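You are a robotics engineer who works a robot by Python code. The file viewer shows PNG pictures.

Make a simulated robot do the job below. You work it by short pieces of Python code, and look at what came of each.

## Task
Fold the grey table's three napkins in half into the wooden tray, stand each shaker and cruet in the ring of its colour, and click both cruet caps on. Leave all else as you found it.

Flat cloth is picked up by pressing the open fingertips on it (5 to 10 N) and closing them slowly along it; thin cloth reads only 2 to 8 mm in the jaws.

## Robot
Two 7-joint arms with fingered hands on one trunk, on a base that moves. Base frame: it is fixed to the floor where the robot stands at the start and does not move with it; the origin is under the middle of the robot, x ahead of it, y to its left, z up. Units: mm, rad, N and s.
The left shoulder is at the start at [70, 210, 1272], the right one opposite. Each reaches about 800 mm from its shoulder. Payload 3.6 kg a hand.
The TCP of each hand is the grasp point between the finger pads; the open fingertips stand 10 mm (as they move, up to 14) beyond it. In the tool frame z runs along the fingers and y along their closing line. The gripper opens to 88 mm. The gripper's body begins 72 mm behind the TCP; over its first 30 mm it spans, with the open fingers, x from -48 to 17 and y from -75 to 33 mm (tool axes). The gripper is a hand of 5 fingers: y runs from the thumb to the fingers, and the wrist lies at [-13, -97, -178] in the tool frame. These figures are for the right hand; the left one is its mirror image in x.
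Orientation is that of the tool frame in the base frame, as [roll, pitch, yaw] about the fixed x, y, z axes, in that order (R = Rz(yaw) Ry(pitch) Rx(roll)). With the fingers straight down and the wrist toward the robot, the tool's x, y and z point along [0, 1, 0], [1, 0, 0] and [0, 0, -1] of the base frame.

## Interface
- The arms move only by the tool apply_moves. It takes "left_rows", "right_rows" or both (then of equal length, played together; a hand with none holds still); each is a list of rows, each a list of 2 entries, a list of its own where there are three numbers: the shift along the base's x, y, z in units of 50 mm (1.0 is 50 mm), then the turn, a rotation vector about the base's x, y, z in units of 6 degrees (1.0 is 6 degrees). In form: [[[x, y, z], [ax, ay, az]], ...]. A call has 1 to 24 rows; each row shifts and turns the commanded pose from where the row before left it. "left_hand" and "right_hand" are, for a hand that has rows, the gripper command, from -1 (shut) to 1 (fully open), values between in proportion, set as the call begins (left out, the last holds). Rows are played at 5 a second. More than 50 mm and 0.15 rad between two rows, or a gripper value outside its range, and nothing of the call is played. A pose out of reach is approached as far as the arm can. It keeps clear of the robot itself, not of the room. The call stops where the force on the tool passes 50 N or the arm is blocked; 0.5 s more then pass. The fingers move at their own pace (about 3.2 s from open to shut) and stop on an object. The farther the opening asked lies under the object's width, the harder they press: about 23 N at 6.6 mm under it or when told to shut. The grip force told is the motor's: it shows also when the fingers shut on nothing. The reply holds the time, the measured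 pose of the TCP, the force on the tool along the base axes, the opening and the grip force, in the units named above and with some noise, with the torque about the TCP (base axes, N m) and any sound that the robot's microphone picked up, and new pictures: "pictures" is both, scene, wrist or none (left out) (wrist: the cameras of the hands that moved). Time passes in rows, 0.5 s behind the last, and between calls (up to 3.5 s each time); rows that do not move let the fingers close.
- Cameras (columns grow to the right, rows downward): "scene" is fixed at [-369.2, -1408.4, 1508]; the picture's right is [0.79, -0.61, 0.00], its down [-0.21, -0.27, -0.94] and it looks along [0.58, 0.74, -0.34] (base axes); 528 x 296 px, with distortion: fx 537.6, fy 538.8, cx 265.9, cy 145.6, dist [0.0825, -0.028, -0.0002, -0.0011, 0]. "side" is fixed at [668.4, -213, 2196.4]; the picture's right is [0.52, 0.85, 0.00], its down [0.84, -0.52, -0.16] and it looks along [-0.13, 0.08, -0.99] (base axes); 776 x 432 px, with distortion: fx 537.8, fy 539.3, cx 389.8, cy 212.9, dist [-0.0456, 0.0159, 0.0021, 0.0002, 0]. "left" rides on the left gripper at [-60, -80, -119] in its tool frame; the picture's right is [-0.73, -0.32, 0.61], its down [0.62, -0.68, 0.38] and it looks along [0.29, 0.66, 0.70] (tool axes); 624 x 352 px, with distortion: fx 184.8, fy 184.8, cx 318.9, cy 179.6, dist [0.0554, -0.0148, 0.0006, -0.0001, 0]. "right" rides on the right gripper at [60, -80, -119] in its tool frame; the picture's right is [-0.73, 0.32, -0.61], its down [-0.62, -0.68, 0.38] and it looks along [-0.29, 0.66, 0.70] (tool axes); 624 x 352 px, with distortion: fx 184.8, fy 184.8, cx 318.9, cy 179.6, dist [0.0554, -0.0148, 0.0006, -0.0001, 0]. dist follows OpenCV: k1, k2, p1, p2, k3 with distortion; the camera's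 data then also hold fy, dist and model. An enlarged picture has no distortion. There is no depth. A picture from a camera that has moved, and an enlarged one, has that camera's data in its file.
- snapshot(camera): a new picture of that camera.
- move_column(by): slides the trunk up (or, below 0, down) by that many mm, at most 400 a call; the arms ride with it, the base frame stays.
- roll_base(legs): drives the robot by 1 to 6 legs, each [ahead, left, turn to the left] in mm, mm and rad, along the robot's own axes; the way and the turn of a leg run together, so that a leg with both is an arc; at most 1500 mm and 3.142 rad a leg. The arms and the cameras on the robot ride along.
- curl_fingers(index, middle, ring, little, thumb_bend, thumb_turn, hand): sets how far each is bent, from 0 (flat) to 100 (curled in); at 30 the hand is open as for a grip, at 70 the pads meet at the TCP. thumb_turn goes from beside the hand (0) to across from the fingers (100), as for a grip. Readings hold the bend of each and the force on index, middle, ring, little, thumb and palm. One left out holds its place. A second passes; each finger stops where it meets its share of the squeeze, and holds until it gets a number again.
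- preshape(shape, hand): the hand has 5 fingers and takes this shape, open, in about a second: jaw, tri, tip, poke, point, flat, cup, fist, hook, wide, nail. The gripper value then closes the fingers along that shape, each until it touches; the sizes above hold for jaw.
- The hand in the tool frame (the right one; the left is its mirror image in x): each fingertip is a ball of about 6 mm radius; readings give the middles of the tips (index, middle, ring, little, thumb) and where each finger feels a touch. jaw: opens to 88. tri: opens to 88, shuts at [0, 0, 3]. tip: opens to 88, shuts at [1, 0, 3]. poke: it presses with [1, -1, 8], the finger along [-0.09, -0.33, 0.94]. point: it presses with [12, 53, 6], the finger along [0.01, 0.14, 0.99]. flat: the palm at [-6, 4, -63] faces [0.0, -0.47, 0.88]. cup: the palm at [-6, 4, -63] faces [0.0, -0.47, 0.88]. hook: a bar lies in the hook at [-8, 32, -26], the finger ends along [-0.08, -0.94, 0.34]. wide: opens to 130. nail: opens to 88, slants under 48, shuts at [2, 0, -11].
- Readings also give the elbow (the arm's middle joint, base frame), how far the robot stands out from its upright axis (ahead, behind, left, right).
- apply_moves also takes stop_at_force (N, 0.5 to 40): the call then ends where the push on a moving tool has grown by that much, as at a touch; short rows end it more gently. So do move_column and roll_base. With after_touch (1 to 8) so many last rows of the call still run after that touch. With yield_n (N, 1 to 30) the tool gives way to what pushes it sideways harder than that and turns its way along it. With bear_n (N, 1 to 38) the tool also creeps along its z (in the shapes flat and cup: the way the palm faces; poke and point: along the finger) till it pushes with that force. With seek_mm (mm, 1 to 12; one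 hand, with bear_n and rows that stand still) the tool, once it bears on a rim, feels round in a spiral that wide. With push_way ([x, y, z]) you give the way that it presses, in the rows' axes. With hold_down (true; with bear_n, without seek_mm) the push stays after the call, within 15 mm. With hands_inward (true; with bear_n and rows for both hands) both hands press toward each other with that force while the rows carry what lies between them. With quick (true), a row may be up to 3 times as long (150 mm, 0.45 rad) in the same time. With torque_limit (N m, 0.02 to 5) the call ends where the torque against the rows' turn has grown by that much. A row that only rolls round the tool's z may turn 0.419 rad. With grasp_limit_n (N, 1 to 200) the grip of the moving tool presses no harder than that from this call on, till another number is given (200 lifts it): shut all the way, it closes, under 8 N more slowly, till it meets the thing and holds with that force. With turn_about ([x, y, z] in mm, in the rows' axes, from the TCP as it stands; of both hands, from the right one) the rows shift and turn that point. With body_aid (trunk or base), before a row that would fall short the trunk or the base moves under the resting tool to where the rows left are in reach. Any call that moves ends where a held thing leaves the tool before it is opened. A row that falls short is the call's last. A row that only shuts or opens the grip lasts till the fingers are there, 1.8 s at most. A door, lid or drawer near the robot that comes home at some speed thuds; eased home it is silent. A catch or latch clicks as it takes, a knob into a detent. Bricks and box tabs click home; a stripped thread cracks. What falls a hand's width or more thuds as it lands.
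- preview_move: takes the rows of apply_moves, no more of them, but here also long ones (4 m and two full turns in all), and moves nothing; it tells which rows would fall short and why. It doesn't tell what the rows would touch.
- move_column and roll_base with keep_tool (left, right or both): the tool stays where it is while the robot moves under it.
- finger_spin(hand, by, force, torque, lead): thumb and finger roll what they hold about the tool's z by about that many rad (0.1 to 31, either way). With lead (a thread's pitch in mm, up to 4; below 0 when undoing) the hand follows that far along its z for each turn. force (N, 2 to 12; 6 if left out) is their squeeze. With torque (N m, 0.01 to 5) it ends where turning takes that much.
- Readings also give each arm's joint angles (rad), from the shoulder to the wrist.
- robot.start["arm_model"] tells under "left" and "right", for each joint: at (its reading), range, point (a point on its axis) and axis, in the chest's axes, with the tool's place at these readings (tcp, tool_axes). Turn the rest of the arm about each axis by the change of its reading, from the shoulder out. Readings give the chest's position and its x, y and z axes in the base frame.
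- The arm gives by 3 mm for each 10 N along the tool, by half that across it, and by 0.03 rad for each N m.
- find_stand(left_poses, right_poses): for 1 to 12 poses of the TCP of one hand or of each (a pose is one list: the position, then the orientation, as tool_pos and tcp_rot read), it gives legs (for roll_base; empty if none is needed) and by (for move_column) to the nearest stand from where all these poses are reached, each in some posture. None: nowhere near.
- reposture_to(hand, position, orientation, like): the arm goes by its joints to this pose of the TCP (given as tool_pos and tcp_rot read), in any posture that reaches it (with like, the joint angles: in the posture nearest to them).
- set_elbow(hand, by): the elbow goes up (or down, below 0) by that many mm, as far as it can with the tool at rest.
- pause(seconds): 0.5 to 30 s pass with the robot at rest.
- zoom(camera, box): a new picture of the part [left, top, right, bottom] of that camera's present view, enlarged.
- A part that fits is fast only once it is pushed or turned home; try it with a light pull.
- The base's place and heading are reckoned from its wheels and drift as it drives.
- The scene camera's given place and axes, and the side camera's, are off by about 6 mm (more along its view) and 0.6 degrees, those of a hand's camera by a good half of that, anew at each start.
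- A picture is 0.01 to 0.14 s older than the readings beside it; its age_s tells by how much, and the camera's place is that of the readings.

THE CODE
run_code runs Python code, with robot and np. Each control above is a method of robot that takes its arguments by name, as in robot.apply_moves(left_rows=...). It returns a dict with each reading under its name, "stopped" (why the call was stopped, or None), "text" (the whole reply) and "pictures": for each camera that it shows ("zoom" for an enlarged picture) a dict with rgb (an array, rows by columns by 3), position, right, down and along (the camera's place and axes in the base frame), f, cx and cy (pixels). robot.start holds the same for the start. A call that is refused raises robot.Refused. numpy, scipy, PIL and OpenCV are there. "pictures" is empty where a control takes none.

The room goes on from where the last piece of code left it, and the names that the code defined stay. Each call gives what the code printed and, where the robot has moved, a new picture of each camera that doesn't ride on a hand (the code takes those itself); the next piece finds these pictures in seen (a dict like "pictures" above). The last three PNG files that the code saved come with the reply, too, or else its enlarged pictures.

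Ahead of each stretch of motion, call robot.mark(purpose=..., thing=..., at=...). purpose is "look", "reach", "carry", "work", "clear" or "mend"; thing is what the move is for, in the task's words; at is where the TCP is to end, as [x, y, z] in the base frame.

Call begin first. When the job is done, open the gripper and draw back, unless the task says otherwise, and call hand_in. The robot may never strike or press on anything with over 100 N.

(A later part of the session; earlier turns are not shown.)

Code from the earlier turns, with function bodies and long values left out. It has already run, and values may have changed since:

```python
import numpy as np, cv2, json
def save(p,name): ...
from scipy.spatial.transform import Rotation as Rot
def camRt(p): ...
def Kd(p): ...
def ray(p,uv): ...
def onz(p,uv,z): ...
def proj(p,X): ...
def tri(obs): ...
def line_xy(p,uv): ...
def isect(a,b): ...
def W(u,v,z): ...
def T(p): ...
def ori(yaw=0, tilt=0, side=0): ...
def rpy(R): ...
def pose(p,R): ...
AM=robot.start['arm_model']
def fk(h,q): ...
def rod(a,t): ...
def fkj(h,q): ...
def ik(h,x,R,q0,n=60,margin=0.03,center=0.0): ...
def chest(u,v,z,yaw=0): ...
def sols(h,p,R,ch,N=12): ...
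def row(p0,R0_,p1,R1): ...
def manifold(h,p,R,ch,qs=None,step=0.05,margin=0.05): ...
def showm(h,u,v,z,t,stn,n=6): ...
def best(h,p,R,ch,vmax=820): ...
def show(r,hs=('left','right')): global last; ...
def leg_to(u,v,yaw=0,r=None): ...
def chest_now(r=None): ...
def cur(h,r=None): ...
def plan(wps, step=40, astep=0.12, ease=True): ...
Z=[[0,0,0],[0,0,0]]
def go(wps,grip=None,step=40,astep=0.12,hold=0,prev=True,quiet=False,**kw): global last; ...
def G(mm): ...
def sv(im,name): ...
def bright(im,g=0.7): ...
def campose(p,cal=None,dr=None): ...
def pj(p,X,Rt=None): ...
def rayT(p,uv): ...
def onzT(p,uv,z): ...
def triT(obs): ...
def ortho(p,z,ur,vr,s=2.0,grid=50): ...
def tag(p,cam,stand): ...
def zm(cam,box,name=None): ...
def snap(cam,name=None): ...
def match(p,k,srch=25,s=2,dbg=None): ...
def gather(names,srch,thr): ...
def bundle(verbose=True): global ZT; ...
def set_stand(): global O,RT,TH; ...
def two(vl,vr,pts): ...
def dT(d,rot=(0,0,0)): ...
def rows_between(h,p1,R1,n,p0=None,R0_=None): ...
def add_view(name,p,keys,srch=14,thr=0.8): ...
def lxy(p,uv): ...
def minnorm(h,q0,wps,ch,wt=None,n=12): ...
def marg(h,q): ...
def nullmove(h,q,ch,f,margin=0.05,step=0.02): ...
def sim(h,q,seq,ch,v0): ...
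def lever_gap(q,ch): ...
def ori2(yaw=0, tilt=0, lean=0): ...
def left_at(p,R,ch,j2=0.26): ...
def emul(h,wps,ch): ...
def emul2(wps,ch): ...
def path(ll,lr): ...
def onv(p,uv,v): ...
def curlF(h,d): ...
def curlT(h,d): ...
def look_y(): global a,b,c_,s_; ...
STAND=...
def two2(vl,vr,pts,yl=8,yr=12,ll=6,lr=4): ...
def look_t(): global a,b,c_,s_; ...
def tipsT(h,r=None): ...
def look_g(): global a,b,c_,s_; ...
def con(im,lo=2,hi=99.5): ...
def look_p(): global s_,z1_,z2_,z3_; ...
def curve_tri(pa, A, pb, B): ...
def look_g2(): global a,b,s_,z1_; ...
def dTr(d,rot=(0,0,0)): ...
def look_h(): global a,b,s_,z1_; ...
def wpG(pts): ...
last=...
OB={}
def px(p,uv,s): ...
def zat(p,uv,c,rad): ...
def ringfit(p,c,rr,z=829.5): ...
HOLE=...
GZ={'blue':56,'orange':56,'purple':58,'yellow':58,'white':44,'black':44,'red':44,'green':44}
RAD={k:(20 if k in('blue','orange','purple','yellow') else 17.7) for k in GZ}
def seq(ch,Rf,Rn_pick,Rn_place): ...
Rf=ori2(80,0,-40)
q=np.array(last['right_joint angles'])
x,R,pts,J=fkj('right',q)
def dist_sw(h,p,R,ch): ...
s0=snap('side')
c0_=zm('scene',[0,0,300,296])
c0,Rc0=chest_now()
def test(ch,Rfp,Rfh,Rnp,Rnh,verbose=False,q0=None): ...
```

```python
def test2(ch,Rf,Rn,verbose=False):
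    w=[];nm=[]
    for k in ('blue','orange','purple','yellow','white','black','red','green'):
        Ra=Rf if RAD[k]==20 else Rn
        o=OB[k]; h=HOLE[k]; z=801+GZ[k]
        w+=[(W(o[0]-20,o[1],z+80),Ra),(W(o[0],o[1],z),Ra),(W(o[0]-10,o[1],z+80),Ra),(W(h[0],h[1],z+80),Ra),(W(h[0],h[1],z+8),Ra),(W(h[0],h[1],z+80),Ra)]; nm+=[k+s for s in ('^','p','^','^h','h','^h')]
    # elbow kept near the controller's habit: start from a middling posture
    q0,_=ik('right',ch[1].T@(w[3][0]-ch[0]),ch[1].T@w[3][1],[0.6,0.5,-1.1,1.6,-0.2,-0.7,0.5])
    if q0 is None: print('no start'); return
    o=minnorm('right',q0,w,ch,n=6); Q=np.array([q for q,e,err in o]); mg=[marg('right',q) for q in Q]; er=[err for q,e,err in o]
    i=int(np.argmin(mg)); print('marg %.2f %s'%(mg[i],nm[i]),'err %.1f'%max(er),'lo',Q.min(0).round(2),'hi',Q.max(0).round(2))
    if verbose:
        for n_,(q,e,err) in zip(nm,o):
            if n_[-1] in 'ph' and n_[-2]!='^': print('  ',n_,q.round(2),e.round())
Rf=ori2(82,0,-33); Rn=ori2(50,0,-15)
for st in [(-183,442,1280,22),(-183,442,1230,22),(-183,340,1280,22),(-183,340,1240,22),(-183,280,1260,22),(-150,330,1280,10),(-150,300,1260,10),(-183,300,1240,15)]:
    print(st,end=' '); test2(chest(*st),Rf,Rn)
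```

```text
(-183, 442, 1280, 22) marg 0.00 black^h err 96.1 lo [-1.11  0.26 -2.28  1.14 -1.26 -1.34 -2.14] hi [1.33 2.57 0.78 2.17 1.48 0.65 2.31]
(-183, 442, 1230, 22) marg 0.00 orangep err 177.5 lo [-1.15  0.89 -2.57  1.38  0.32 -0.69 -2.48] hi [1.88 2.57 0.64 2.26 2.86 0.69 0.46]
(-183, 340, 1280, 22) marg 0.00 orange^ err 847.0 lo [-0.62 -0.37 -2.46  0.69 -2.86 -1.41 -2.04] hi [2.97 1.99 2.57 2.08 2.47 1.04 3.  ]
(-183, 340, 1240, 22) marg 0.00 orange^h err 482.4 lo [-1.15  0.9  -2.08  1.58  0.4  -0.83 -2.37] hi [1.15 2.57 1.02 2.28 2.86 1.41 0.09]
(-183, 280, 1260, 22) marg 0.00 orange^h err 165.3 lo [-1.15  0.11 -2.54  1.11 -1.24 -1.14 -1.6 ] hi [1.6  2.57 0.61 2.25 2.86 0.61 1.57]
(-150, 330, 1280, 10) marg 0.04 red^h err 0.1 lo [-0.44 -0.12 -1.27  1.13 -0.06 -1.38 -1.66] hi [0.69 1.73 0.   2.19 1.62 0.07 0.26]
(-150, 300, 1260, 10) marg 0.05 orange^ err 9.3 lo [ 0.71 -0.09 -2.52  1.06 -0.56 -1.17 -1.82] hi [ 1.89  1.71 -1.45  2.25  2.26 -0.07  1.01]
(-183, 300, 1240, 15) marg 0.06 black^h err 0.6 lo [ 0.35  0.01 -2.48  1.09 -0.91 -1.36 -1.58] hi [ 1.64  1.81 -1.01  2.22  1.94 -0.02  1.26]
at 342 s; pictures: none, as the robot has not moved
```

```python
def at_j2(h,p,R,ch,j2,q=None):
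    c,Rc=ch; x=Rc.T@(p-c); Rr=Rc.T@R; m=AM[h]
    q=np.array([0.3,j2,-0.5,1.6,0.3,-0.6,0.0] if q is None else q,float); q[1]=j2
    for k in range(80):
        xx,RR,pts,J=fkj(h,q); e=np.r_[(x-xx)/200,Rot.from_matrix(Rr@RR.T).as_rotvec()]
        if np.linalg.norm(e)<1e-3: return q,T(Rc@pts[3]+c)
        J[:,1]=0; dq=J.T@np.linalg.solve(J@J.T+1e-3*np.eye(6),e); q=np.clip(q+dq*min(1,0.3/np.abs(dq).max()),m['lo'],m['hi'])
    return None,None
keyp=[('bluep',(288,42,857),Rf),('orangep',(406,54,857),Rf),('purplep',(405,271,859),Rf),('blueh',(400,345,865),Rf),('yellowh',(399,537,867),Rf),('yellow^',(399,537,950),Rf),('whitep',(349,26,845),Rn),('greenh^',(322,345,930),Rn),('whiteh',(321,537,853),Rn)]
for st in [(-183,442,1300,22),(-183,300,1300,22),(-150,300,1300,10),(-150,310,1340,5)]:
    ch=chest(*st); print(st)
    for n_,p,R in keyp:
        s_=''
        for j2 in (0.25,0.6):
            q,e=at_j2('right',W(*p),R,ch,j2); s_+=(' | '+str(q.round(2))+str(e.round()) if q is not None else ' | None')
        print('  %-8s'%n_,s_)
```

```text
(-183, 442, 1300, 22)
  bluep     | None | [-0.58  0.6   0.71  1.45  1.65 -1.09 -2.2 ][ -77.   56. 1086.]
  orangep   | None | [ 0.02  0.6   0.71  1.06  1.26 -1.3  -2.23][  53.  108. 1059.]
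  purplep   | [-0.01  0.25  0.43  1.6   0.88 -1.15 -1.76][  14.  202. 1006.] | [-0.11  0.6   0.1   1.6   1.1  -0.83 -1.51][  25.  111. 1047.]
  blueh     | [-0.01  0.25  0.21  1.68  0.76 -1.04 -1.52][  14.  208. 1005.] | [-0.02  0.6  -0.12  1.68  0.87 -0.77 -1.2 ][  43.  124. 1045.]
  yellowh   | [ 0.28  0.25 -0.42  1.51  0.37 -0.84 -0.86][  84.  255. 1020.] | [ 0.66  0.6  -1.13  1.51  0.37 -0.64 -0.15][ 176.  198. 1096.]
  yellow^   | [ 0.33  0.25 -0.36  1.73  0.37 -1.1  -0.83][  97.  258. 1026.] | [ 0.59  0.6  -0.86  1.73  0.48 -0.92 -0.35][ 169.  192. 1091.]
  whitep    | None | [-0.25  0.6   0.69  1.31  1.2  -1.1  -1.45][  -7.   84. 1060.]
  greenh^   | [-0.14  0.25  0.15  2.14  0.39 -1.34 -0.55][ -23.  195. 1003.] | [-0.16  0.6  -0.05  2.14  0.47 -1.18 -0.21][  13.  110. 1045.]
  whiteh    | [ 0.2   0.25 -0.57  1.69  0.02 -1.1   0.06][  60.  249. 1011.] | [ 0.77  0.6  -1.42  1.69  0.22 -1.02  0.81][ 192.  207. 1111.]
(-183, 300, 1300, 22)
  bluep     | [-0.43  0.25  0.64  1.84  1.16 -1.15 -1.9 ][ -99.    8. 1024.] | [-0.64  0.6   0.4   1.84  1.37 -0.75 -1.74][ -91.  -85. 1087.]
  orangep   | [ 0.05  0.25  0.67  1.48  0.92 -1.31 -1.98][  28.   59. 1009.] | [-0.15  0.6   0.3   1.48  1.27 -0.94 -1.77][  17.  -39. 1051.]
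  purplep   | [ 0.07  0.25 -0.    1.63  0.63 -0.94 -1.33][  34.   80. 1006.] | [ 0.15  0.6  -0.39  1.63  0.69 -0.71 -0.93][  80.    4. 1048.]
  blueh     | [ 0.17  0.25 -0.24  1.59  0.46 -0.88 -1.06][  59.   98. 1011.] | [ 0.38  0.6  -0.74  1.59  0.48 -0.69 -0.54][ 126.   30. 1063.]
  yellowh   | None | None
  yellow^   | [ 0.9   0.25 -1.16  1.32  0.41 -0.88 -0.14][ 204.  177. 1120.] | None
  whitep    | [-0.14  0.25  0.64  1.68  0.77 -1.2  -1.21][ -24.   39. 1007.] | [-0.35  0.6   0.34  1.68  0.97 -0.89 -0.91][ -28.  -58. 1058.]
  greenh^   | [ 0.12  0.25 -0.34  1.99  0.12 -1.34 -0.15][  43.   94. 1007.] | [ 0.34  0.6  -0.72  1.99  0.26 -1.26  0.28][ 119.   27. 1060.]
  whiteh    | None | None
(-150, 300, 1300, 10)
  bluep     | [-0.33  0.25  0.42  1.88  1.06 -1.19 -1.87][ -99.    8. 1013.] | [-0.45  0.6   0.18  1.88  1.23 -0.84 -1.69][ -96.  -83. 1062.]
  orangep   | [ 0.09  0.25  0.36  1.51  0.92 -1.24 -1.9 ][  21.   31. 1010.] | [ 0.02  0.6  -0.02  1.51  1.21 -0.91 -1.7 ][  18.  -58. 1048.]
  purplep   | [ 0.18  0.25 -0.33  1.59  0.59 -0.89 -1.22][  45.   54. 1011.] | [ 0.45  0.6  -0.89  1.59  0.62 -0.63 -0.69][ 110.  -23. 1069.]
  blueh     | [ 0.33  0.25 -0.62  1.53  0.44 -0.82 -0.89][  81.   68. 1023.] | None
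  yellowh   | None | None
  yellow^   | None | None
  whitep    | [-0.08  0.25  0.36  1.71  0.71 -1.19 -1.16][ -27.   22. 1005.] | [-0.16  0.6   0.06  1.71  0.88 -0.92 -0.85][ -28.  -68. 1047.]
  greenh^   | [ 0.29  0.25 -0.69  1.93  0.13 -1.33 -0.01][  68.   67. 1017.] | None
  whiteh    | None | None
(-150, 310, 1340, 5)
  bluep     | [-0.22  0.25  0.32  1.69  1.06 -1.14 -2.  ][ -95.   20. 1047.] | [-0.29  0.6   0.    1.69  1.27 -0.79 -1.82][ -92.  -69. 1090.]
  orangep   | [ 0.18  0.25  0.23  1.28  0.96 -1.13 -2.03][  24.   33. 1055.] | [ 0.19  0.6  -0.27  1.28  1.34 -0.79 -1.85][  26.  -52. 1093.]
  purplep   | [ 0.28  0.25 -0.5   1.37  0.68 -0.73 -1.28][  49.   55. 1059.] | None
  blueh     | [ 0.45  0.25 -0.86  1.32  0.52 -0.63 -0.84][  90.   66. 1077.] | None
  yellowh   | None | None
  yellow^   | None | None
  whitep    | [ 0.01  0.25  0.24  1.51  0.73 -1.07 -1.25][ -26.   28. 1045.] | [-0.01  0.6  -0.15  1.51  0.93 -0.8  -0.94][ -23.  -59. 1085.]
  greenh^   | [ 0.33  0.25 -0.82  1.78  0.14 -1.18  0.02][  58.   63. 1061.] | None
  whiteh    | None | None
at 342 s; pictures: none, as the robot has not moved
```

```python
robot.mark(purpose='reach',thing='blue shaker',at=list(map(float,W(262,60,965))))
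r=go({'right':[(W(335,600,935),ori2(18,12,-3)),(W(300,480,965),ori2(42,4,-16))]},step=35,quiet=True)
r=robot.preshape(shape='tri',hand='right'); show(r,['right']); print(r['right_fingertips'],r['right_bend'])
rows=[];p,R=cur('right')
for k in ('blue','orange','purple','yellow'):
    o=OB[k]; h=HOLE[k]; z=801+GZ[k]
    for p1 in (W(o[0],o[1],z+80),W(o[0],o[1],z),W(h[0],h[1],z+80),W(h[0],h[1],z+8)):
        rows.append(row(p,R,p1,Rf)); p,R=p1,Rf
print(robot.preview_move(right_rows=rows)['text'])
b=snap('right'); sv(cv2.resize(bright(b['rgb'],.6),None,fx=2,fy=2,interpolation=cv2.INTER_CUBIC),'a.png')
z1_=zm('scene',[215,75,315,150]); sv(cv2.resize(bright(z1_['rgb'],.55),None,fx=2.2,fy=2.2,interpolation=cv2.INTER_CUBIC),'c.png')
s_=zm('side',[380,190,530,310]); sv(ortho(s_,960,(120,420),(330,640),3,grid=20),'b.png')
```

```text
stopped: None t 345.6
right T [299.95 479.43 964.3 ] rot [3.067, 0.275, 2.167] F [-0.9, -0.3, -1.1] open 78.5 grip 0.1 ff [0.1, 0.1, 0.1, 0.0, 0.1, 0.1] elbow [ 128.  148. 1108.] q [0.396, 0.689, -0.92, 2.098, 0.086, -1.314, 0.634]
base [186.2, -4.5, 0.263] chest [-182.6   441.54 1333.1 ]
stops so far: 1
[[6.6, 48.9, 2.0], [-7.1, 48.8, 3.8], [-21.1, -6.5, -43.4], [-31.0, -7.5, -47.4], [-0.1, -49.1, 0.3]] [32.0, 31.0, 93.0, 93.0, 38.0, 99.0]
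every row is in reach
right fingertips at the last pose, as now bent (base frame): [[787.0, 77.0, 862.0], [799.0, 74.0, 868.0], [771.0, 24.0, 916.0], [776.0, 22.0, 926.0], [767.0, -21.0, 866.0]]
at 346 s; pictures: scene, side, a.png, c.png, b.png
```

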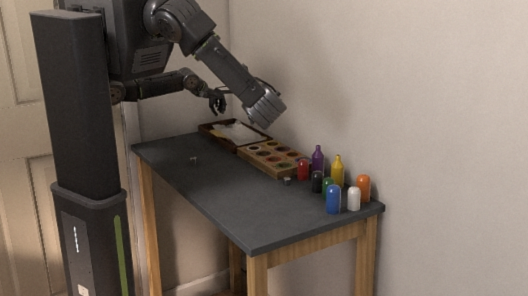

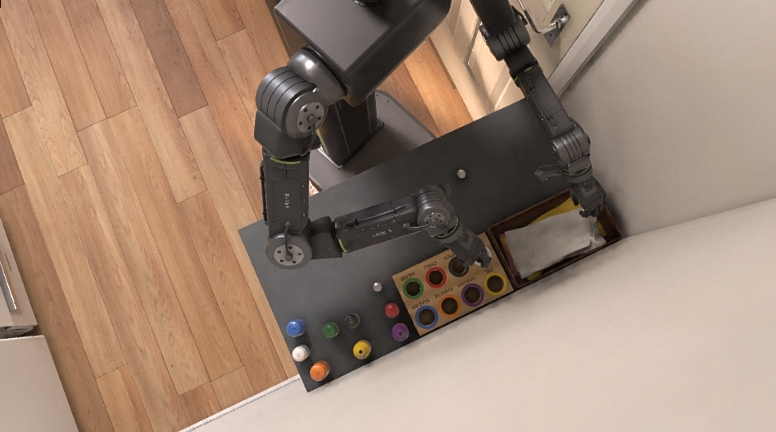

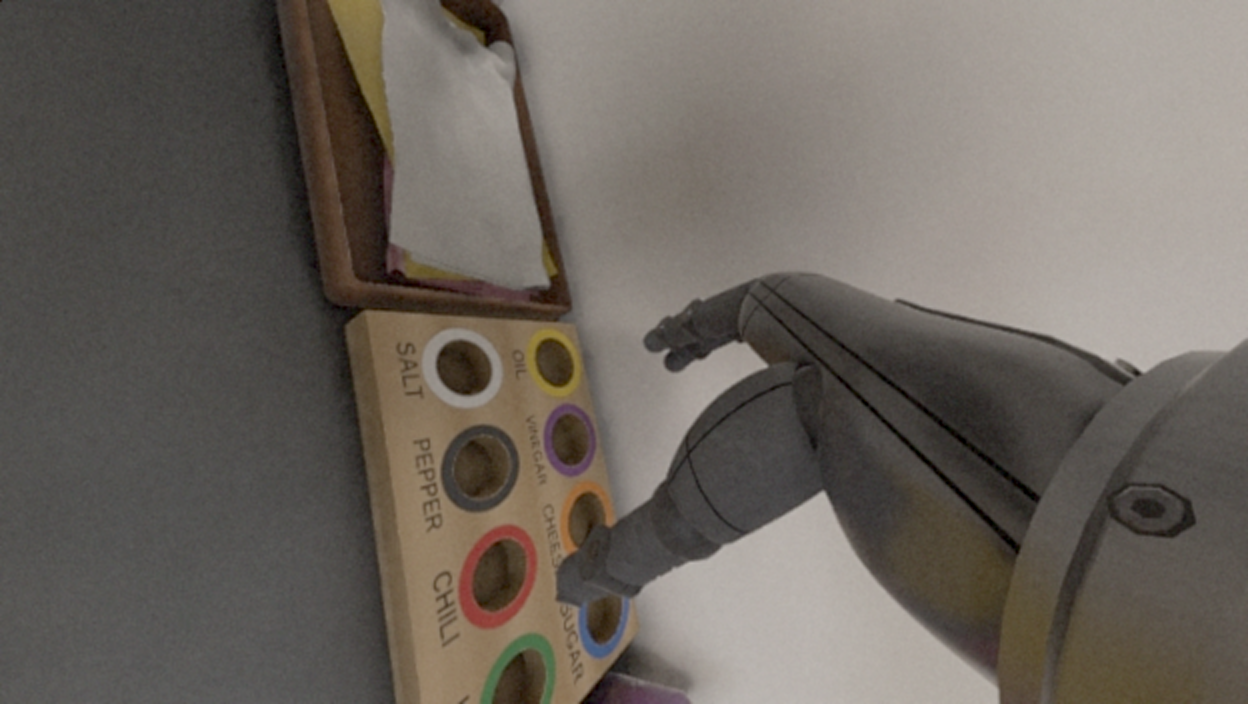

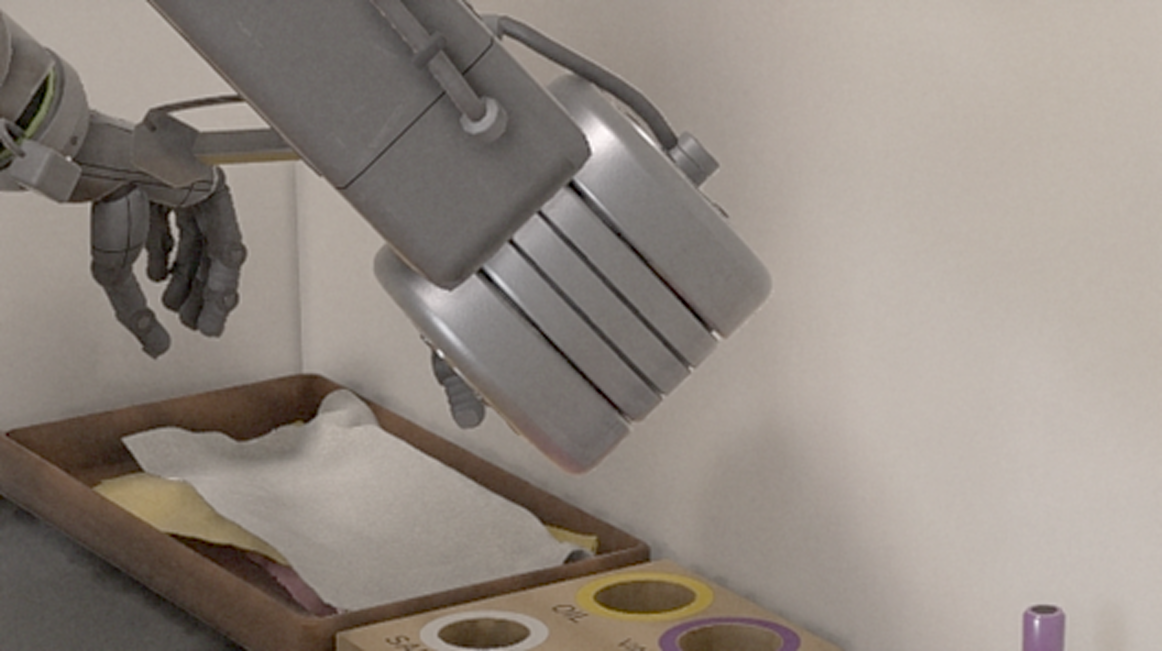

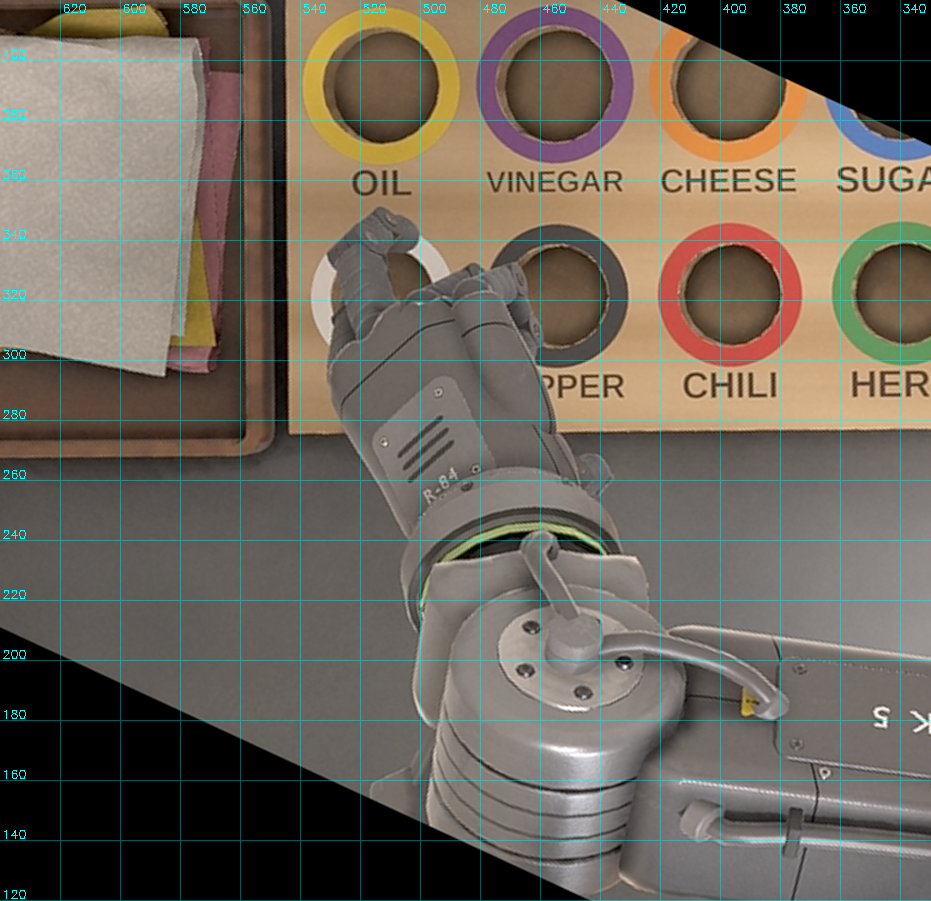

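```python
print(robot.pause.__doc__ if False else '')
Rf=ori2(82,0,-33)
def tcp_for(u,v,z,R,off=(0,0,3)): return W(u,v,z)-R@np.array(off,float)
def overlay(p,circles,s=2,gam=.6):
    im=cv2.resize(bright(p['rgb'],gam),None,fx=s,fy=s,interpolation=cv2.INTER_CUBIC).copy()
    for (c,rr,col) in circles:
        a_=np.linspace(0,2*np.pi,36,endpoint=False); uv=pj(p,np.c_[c[0]+rr*np.cos(a_),c[1]+rr*np.sin(a_),np.full(36,c[2])])
        for x,y in (uv+.5)*s-.5:
            if 0<=x<im.shape[1] and 0<=y<im.shape[0]: cv2.circle(im,(int(round(x*4)),int(round(y*4))),4,col,-1,cv2.LINE_AA,2)
    return im
def obj_circles(k,c=None,z0=801):
    c=OB[k] if c is None else c; R_=RAD[k]; hc={'blue':67.5,'orange':67.5,'purple':69.7,'yellow':69.7}.get(k,54.5); ht={'blue':80,'orange':80,'purple':104,'yellow':104}.get(k,66)
    return [((c[0],c[1],z0+2),R_,(0,255,255)),((c[0],c[1],z0+hc),R_,(0,255,255)),((c[0],c[1],z0+ht),7.6 if ht>100 else 1,(255,0,255))]
o=OB['blue']
robot.mark(purpose='reach',thing='blue shaker',at=list(map(float,tcp_for(o[0],o[1],857,Rf))))
r=go({'right':[(W(285,250,960),ori2(66,0,-27)),(W(284,90,945),ori2(80,0,-32)),(tcp_for(o[0],o[1],912,Rf),Rf)]},grip=G(54),step=[40,40,22])
print(last['right_fingertips'])
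b=snap('right'); z2_=zm('right',[160,120,420,352])
sv(overlay(z2_,sum([obj_circles(k) for k in ('blue','white','green','orange')],[])),'a.png')
z1_=zm('scene',[290,135,385,222]); sv(overlay(z1_,obj_circles('blue'),2.2),'c.png')
```

```text
stopped: None t 349.5
right T [286.13  42.41 914.  ] rot [3.14, 0.574, 2.886] F [-1.2, -0.8, -2.1] open 55.0 grip 0.1 ff [0.1, 0.0, 0.0, 0.0, 0.0, 0.0] elbow [  79.  -11. 1342.] q [-0.007, 1.691, -1.257, 1.555, -2.288, -0.651, 2.731]
base [186.2, -4.5, 0.263] chest [-182.81  439.81 1333.1 ]
right joints allow a turn about the tool's z of: [2.269, -0.349] | stops so far: 1
[[6.4, 33.1, 3.7], [-7.1, 32.3, 2.9], [-21.2, -5.4, -47.0], [-31.2, -6.8, -52.3], [-0.1, -32.9, 3.3]]
at 350 s; pictures: scene, side, a.png, c.png
```

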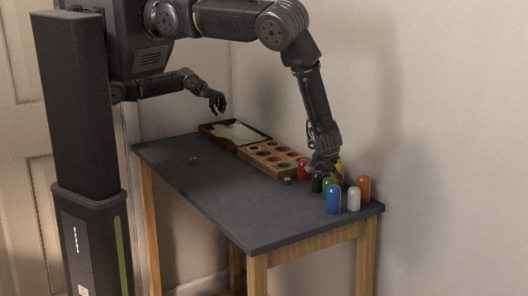

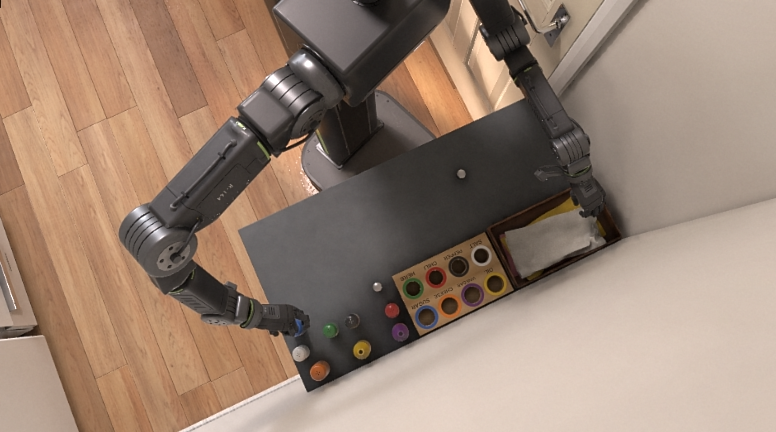

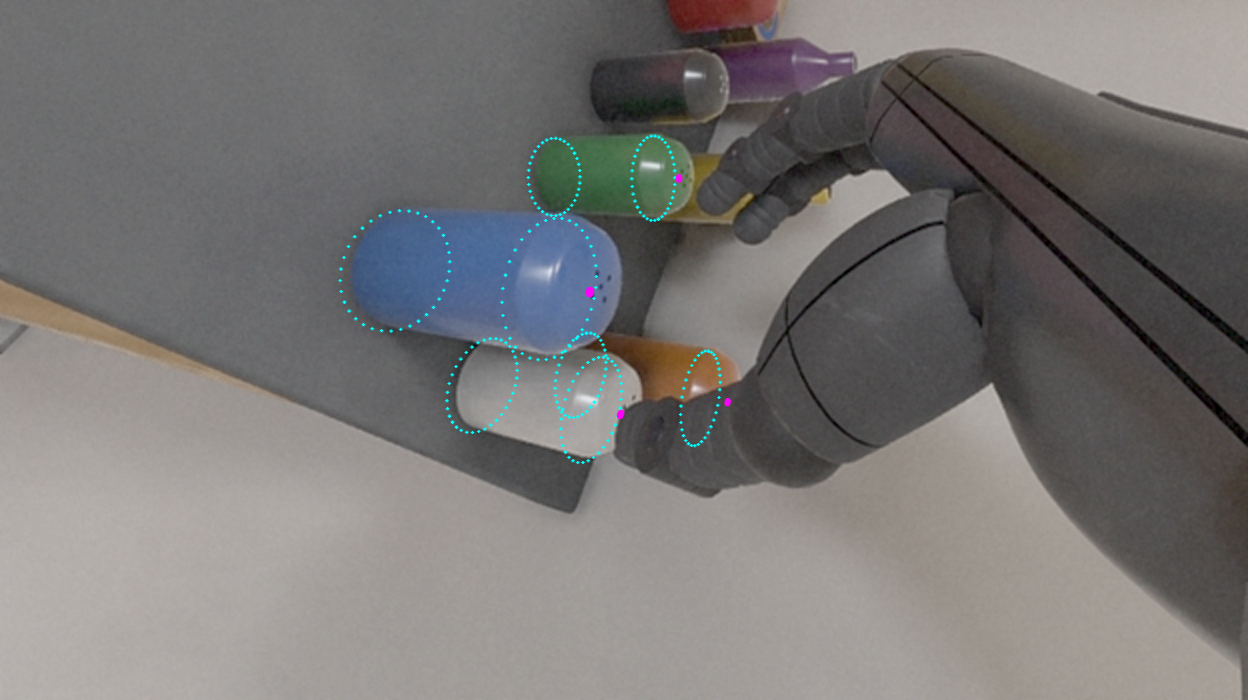

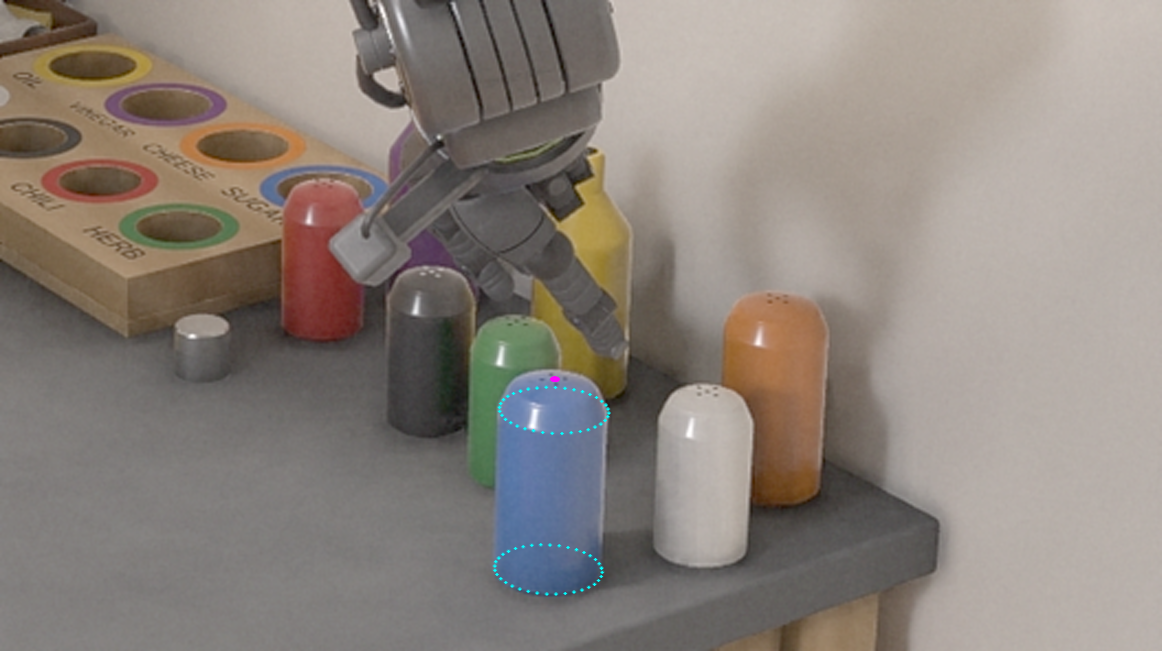

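```python
def tip_overlay(p,hs=('right',),s=3,gam=.5,extra=[]):
    im=overlay(p,extra,s,gam)
    for h in hs:
        for t in tipsT(h):
            uv=(pj(p,t)[0]+.5)*s-.5; R_,t_=campose(p); d=((t-t_)@R_.T)[2]; rr=6*p['f']/d*s
            cv2.circle(im,(int(uv[0]*4),int(uv[1]*4)),int(rr*4),(255,255,0),1,cv2.LINE_AA,2)
    return im
s_=zm('side',[265,300,335,350]); sv(tip_overlay(s_,s=1.6,extra=obj_circles('blue')),'b.png')
z1_=zm('scene',[312,160,362,190]); sv(tip_overlay(z1_,s=2.2),'c.png')
z2_=zm('right',[260,160,380,280]); sv(tip_overlay(z2_,s=2,extra=obj_circles('blue')),'a.png')
print(tipsT('right'))
p,R=cur('right'); print(Rot.from_matrix(R@Rf.T).as_rotvec(), {k:z2_[k] for k in z2_ if k!='rgb'})
```

```text
[[287.38  75.66 907.46]
 [298.07  73.35 915.46]
 [277.73  38.06 964.97]
 [283.    35.9  974.85]
 [283.43   9.57 911.24]]
[0. 0. 0.] {'position': array([ 478.4, -498.8,  981.6]), 'right': array([0.35, 0.24, 0.91]), 'down': array([ 0.54, -0.84,  0.02]), 'along': array([ 0.77,  0.48, -0.42]), 'f': 546.2, 'cx': 308.7, 'cy': 57.8, 'age_s': 0.021, 'cam': 'right', 'stand': 5}
at 350 s; pictures: b.png, c.png, a.png
```

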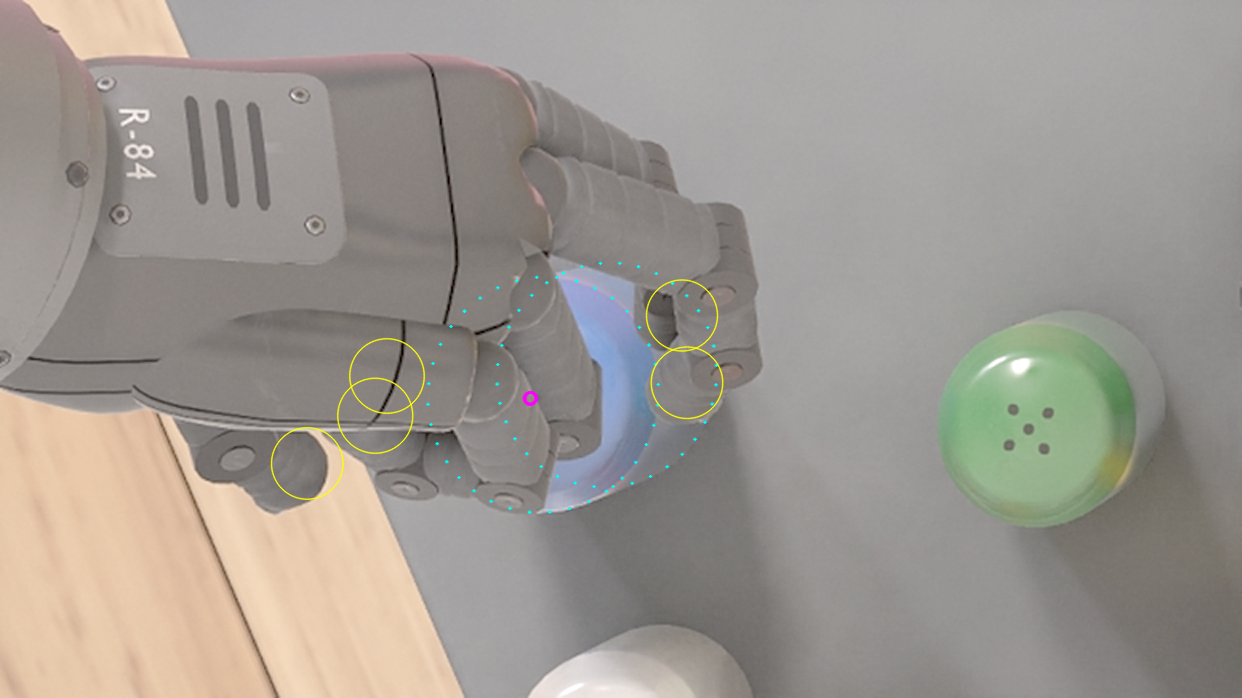

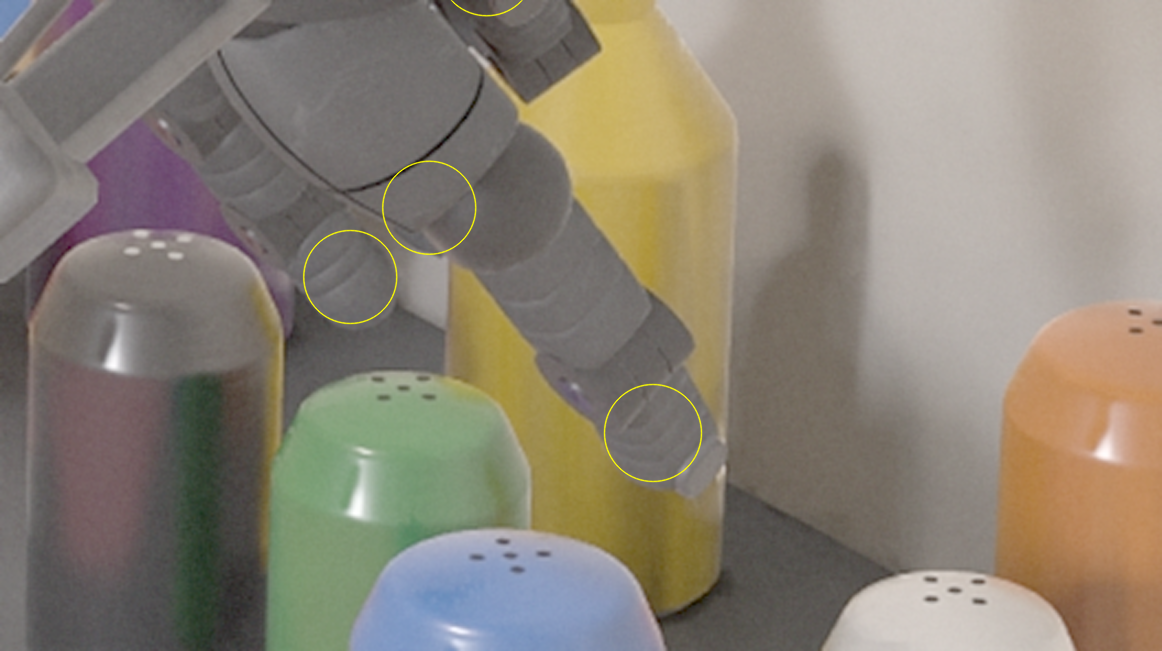

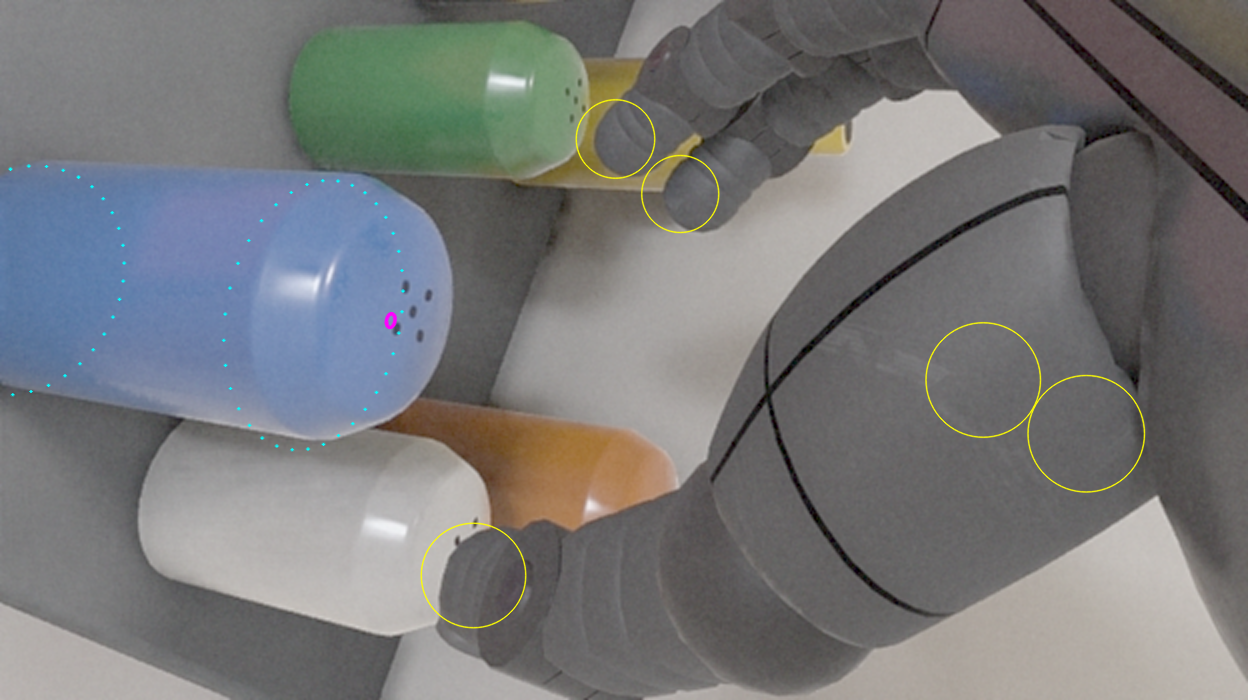

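```python
def settle(h,p,R,tol=0.4):
    p0,R0_=cur(h)
    return np.linalg.norm(p0-p)
pt=tcp_for(o[0],o[1]+0.7,857,Rf)
r=go({'right':[(pt,Rf)]},step=12,stop_at_force=6,quiet=True); print(T(last['right_tool_pos']),T(pt))
r=robot.apply_moves(right_rows=[Z]*3,right_hand=G(28)); show(r,['right']); print(r['right_fingertips'])
def look_o(k,c=None,z0=801,box=None):
    global z2_,z1_,s_
    c=OB[k] if c is None else c; cs=obj_circles(k,c,z0)
    z2_=zm('right',[190,110,400,330])
    def bx(cam,w,h_):
        p=seen[cam]; p=tag(dict(p),cam,STAND); uv=pj(p,np.array([c[0],c[1],z0+40]))[0]; return [uv[0]-w/2,uv[1]-h_/2,uv[0]+w/2,uv[1]+h_/2]
    z1_=zm('scene',bx('scene',88,50)); s_=zm('side',bx('side',90,50))
    sv(overlay(z2_,cs,2),'a.png'); sv(overlay(z1_,cs,2.2),'c.png'); sv(overlay(s_,cs,1.5),'b.png')
look_o('blue')
```

```text
[287.71  43.5  860.2 ] [286.89  43.12 859.52]
stopped: None t 354.9
right T [287.61  43.48 860.4 ] rot [3.14, 0.574, 2.886] F [-1.1, -1.3, -2.1] open 32.3 grip 13.7 ff [5.3, 4.6, 0.1, 0.2, 9.7, 0.0] elbow [  78.   -8. 1288.] q [-0.009, 1.511, -1.236, 1.375, -2.368, -0.648, 2.758]
base [186.2, -4.5, 0.263] chest [-182.71  439.82 1333.1 ]
right joints allow a turn about the tool's z of: [3.316, -0.349] | stops so far: 1
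[[6.7, 23.3, 3.6], [-7.6, 21.4, 3.1], [-21.7, -6.3, -54.0], [-31.3, -5.9, -57.7], [0.2, -24.1, 2.9]]
at 355 s; pictures: scene, side, a.png, c.png, b.png
```

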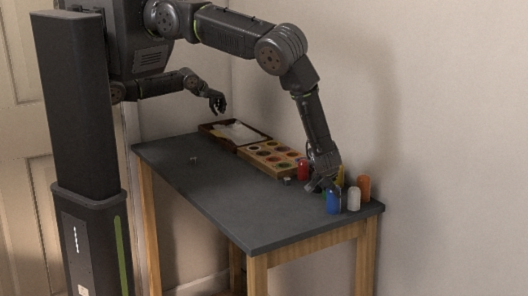

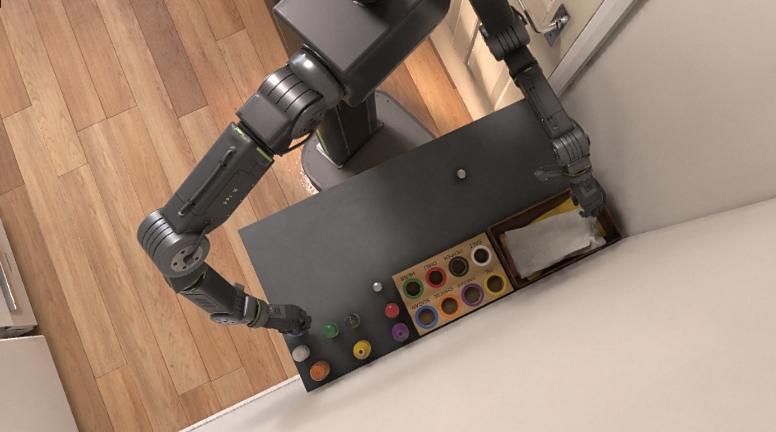

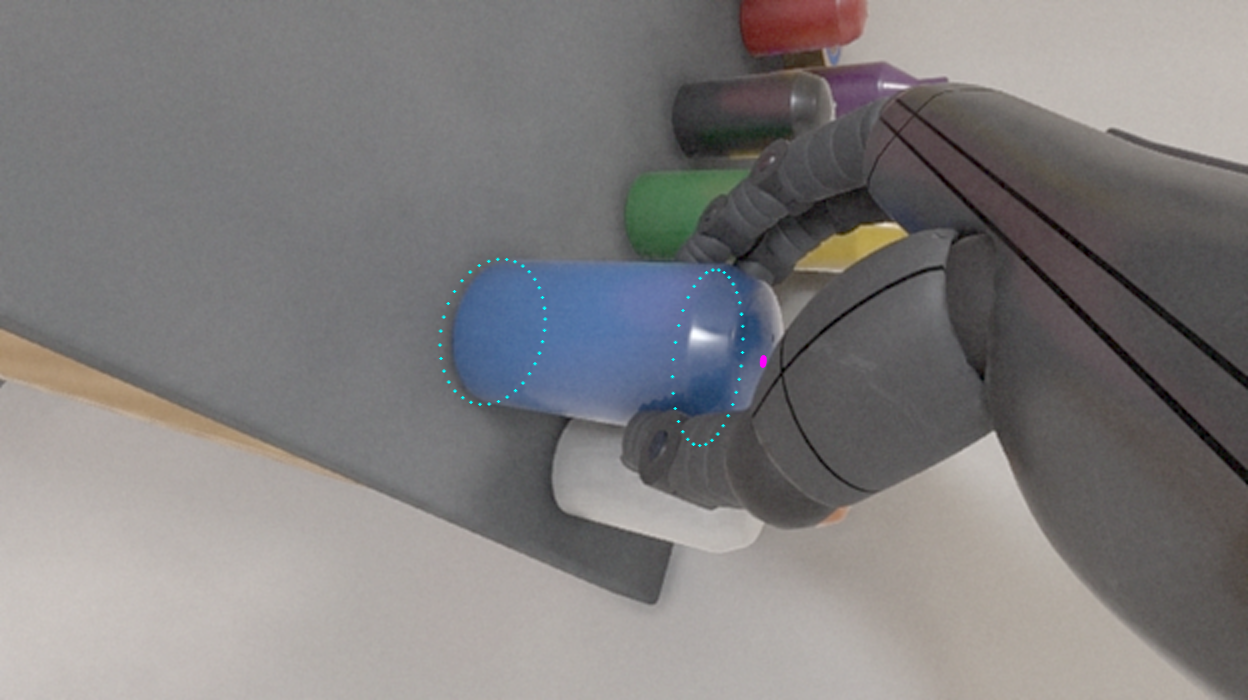

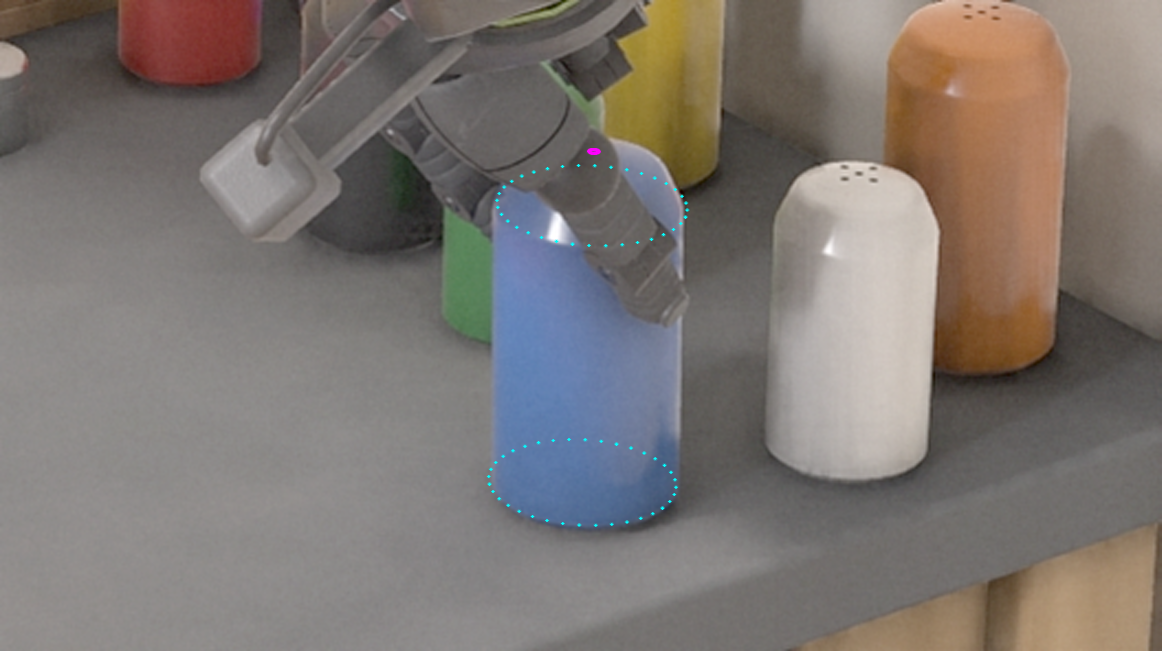

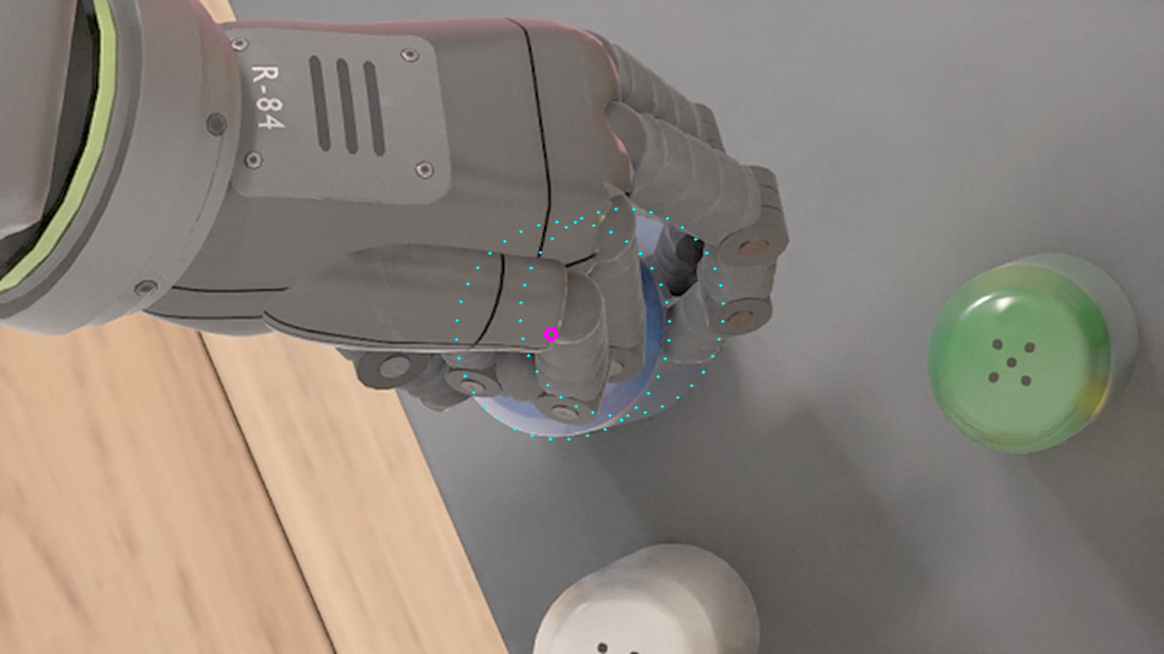

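```python
p_g=T(last['right_tool_pos']); offs=np.array([288.5+0.6,42.2,801])-p_g; print(offs)
h=HOLE['blue']; tgt=np.array([h[0],h[1],833.5])-offs
robot.mark(purpose='carry',thing='blue shaker',at=list(map(float,W(*(tgt-[0,0,24.5])))))
r=go({'right':[(W(p_g[0],p_g[1],895),Rf),(W(290,80,942),Rf),(W(335,295,945),Rf),(W(tgt[0]-6,tgt[1]-2,928),Rf),(W(*tgt),Rf)]},step=[16,28,40,28,12])
base=T(last['right_tool_pos'])+offs; print(base)
def rings_c(ks=None): return [((HOLE[k][0],HOLE[k][1],829.5),29.1 if RAD[k]==20 else 26.4,(255,255,0)) for k in (ks or HOLE)]
def look_o(k,c=None,z0=801,ring=True):
    global z2_,z1_,s_
    c=OB[k] if c is None else c; cs=obj_circles(k,c,z0)+(rings_c() if ring else [])
    z2_=zm('right',[150,90,400,330])
    def bx(cam,w,h_):
        p=tag(dict(seen[cam]),cam,STAND); uv=pj(p,np.array([c[0],c[1],z0+30]))[0]; return [uv[0]-w/2,uv[1]-h_/2,uv[0]+w/2,uv[1]+h_/2]
    z1_=zm('scene',bx('scene',88,50)); s_=zm('side',bx('side',120,66))
    sv(overlay(z2_,cs,2),'a.png'); sv(overlay(z1_,cs,2.2),'c.png'); sv(overlay(s_,cs,1.5),'b.png')
look_o('blue',base,base[2])
```

```text
[  1.49  -1.28 -59.4 ]
stopped: None t 359.1
right T [398.98 348.08 893.4 ] rot [-3.139, 0.579, 2.888] F [-1.7, -1.4, -3.2] open 32.1 grip 13.9 ff [6.8, 6.1, 0.0, 0.0, 12.8, 0.1] elbow [ 153.   67. 1210.] q [0.677, 1.112, -1.36, 1.686, 0.361, -0.279, 0.033]
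base [186.2, -4.5, 0.263] chest [-182.01  440.81 1332.5 ]
right joints allow a turn about the tool's z of: [2.269, -0.349] | stops so far: 1
[400.47 346.8  834.  ]
at 359 s; pictures: scene, side, a.png, c.png, b.png
```

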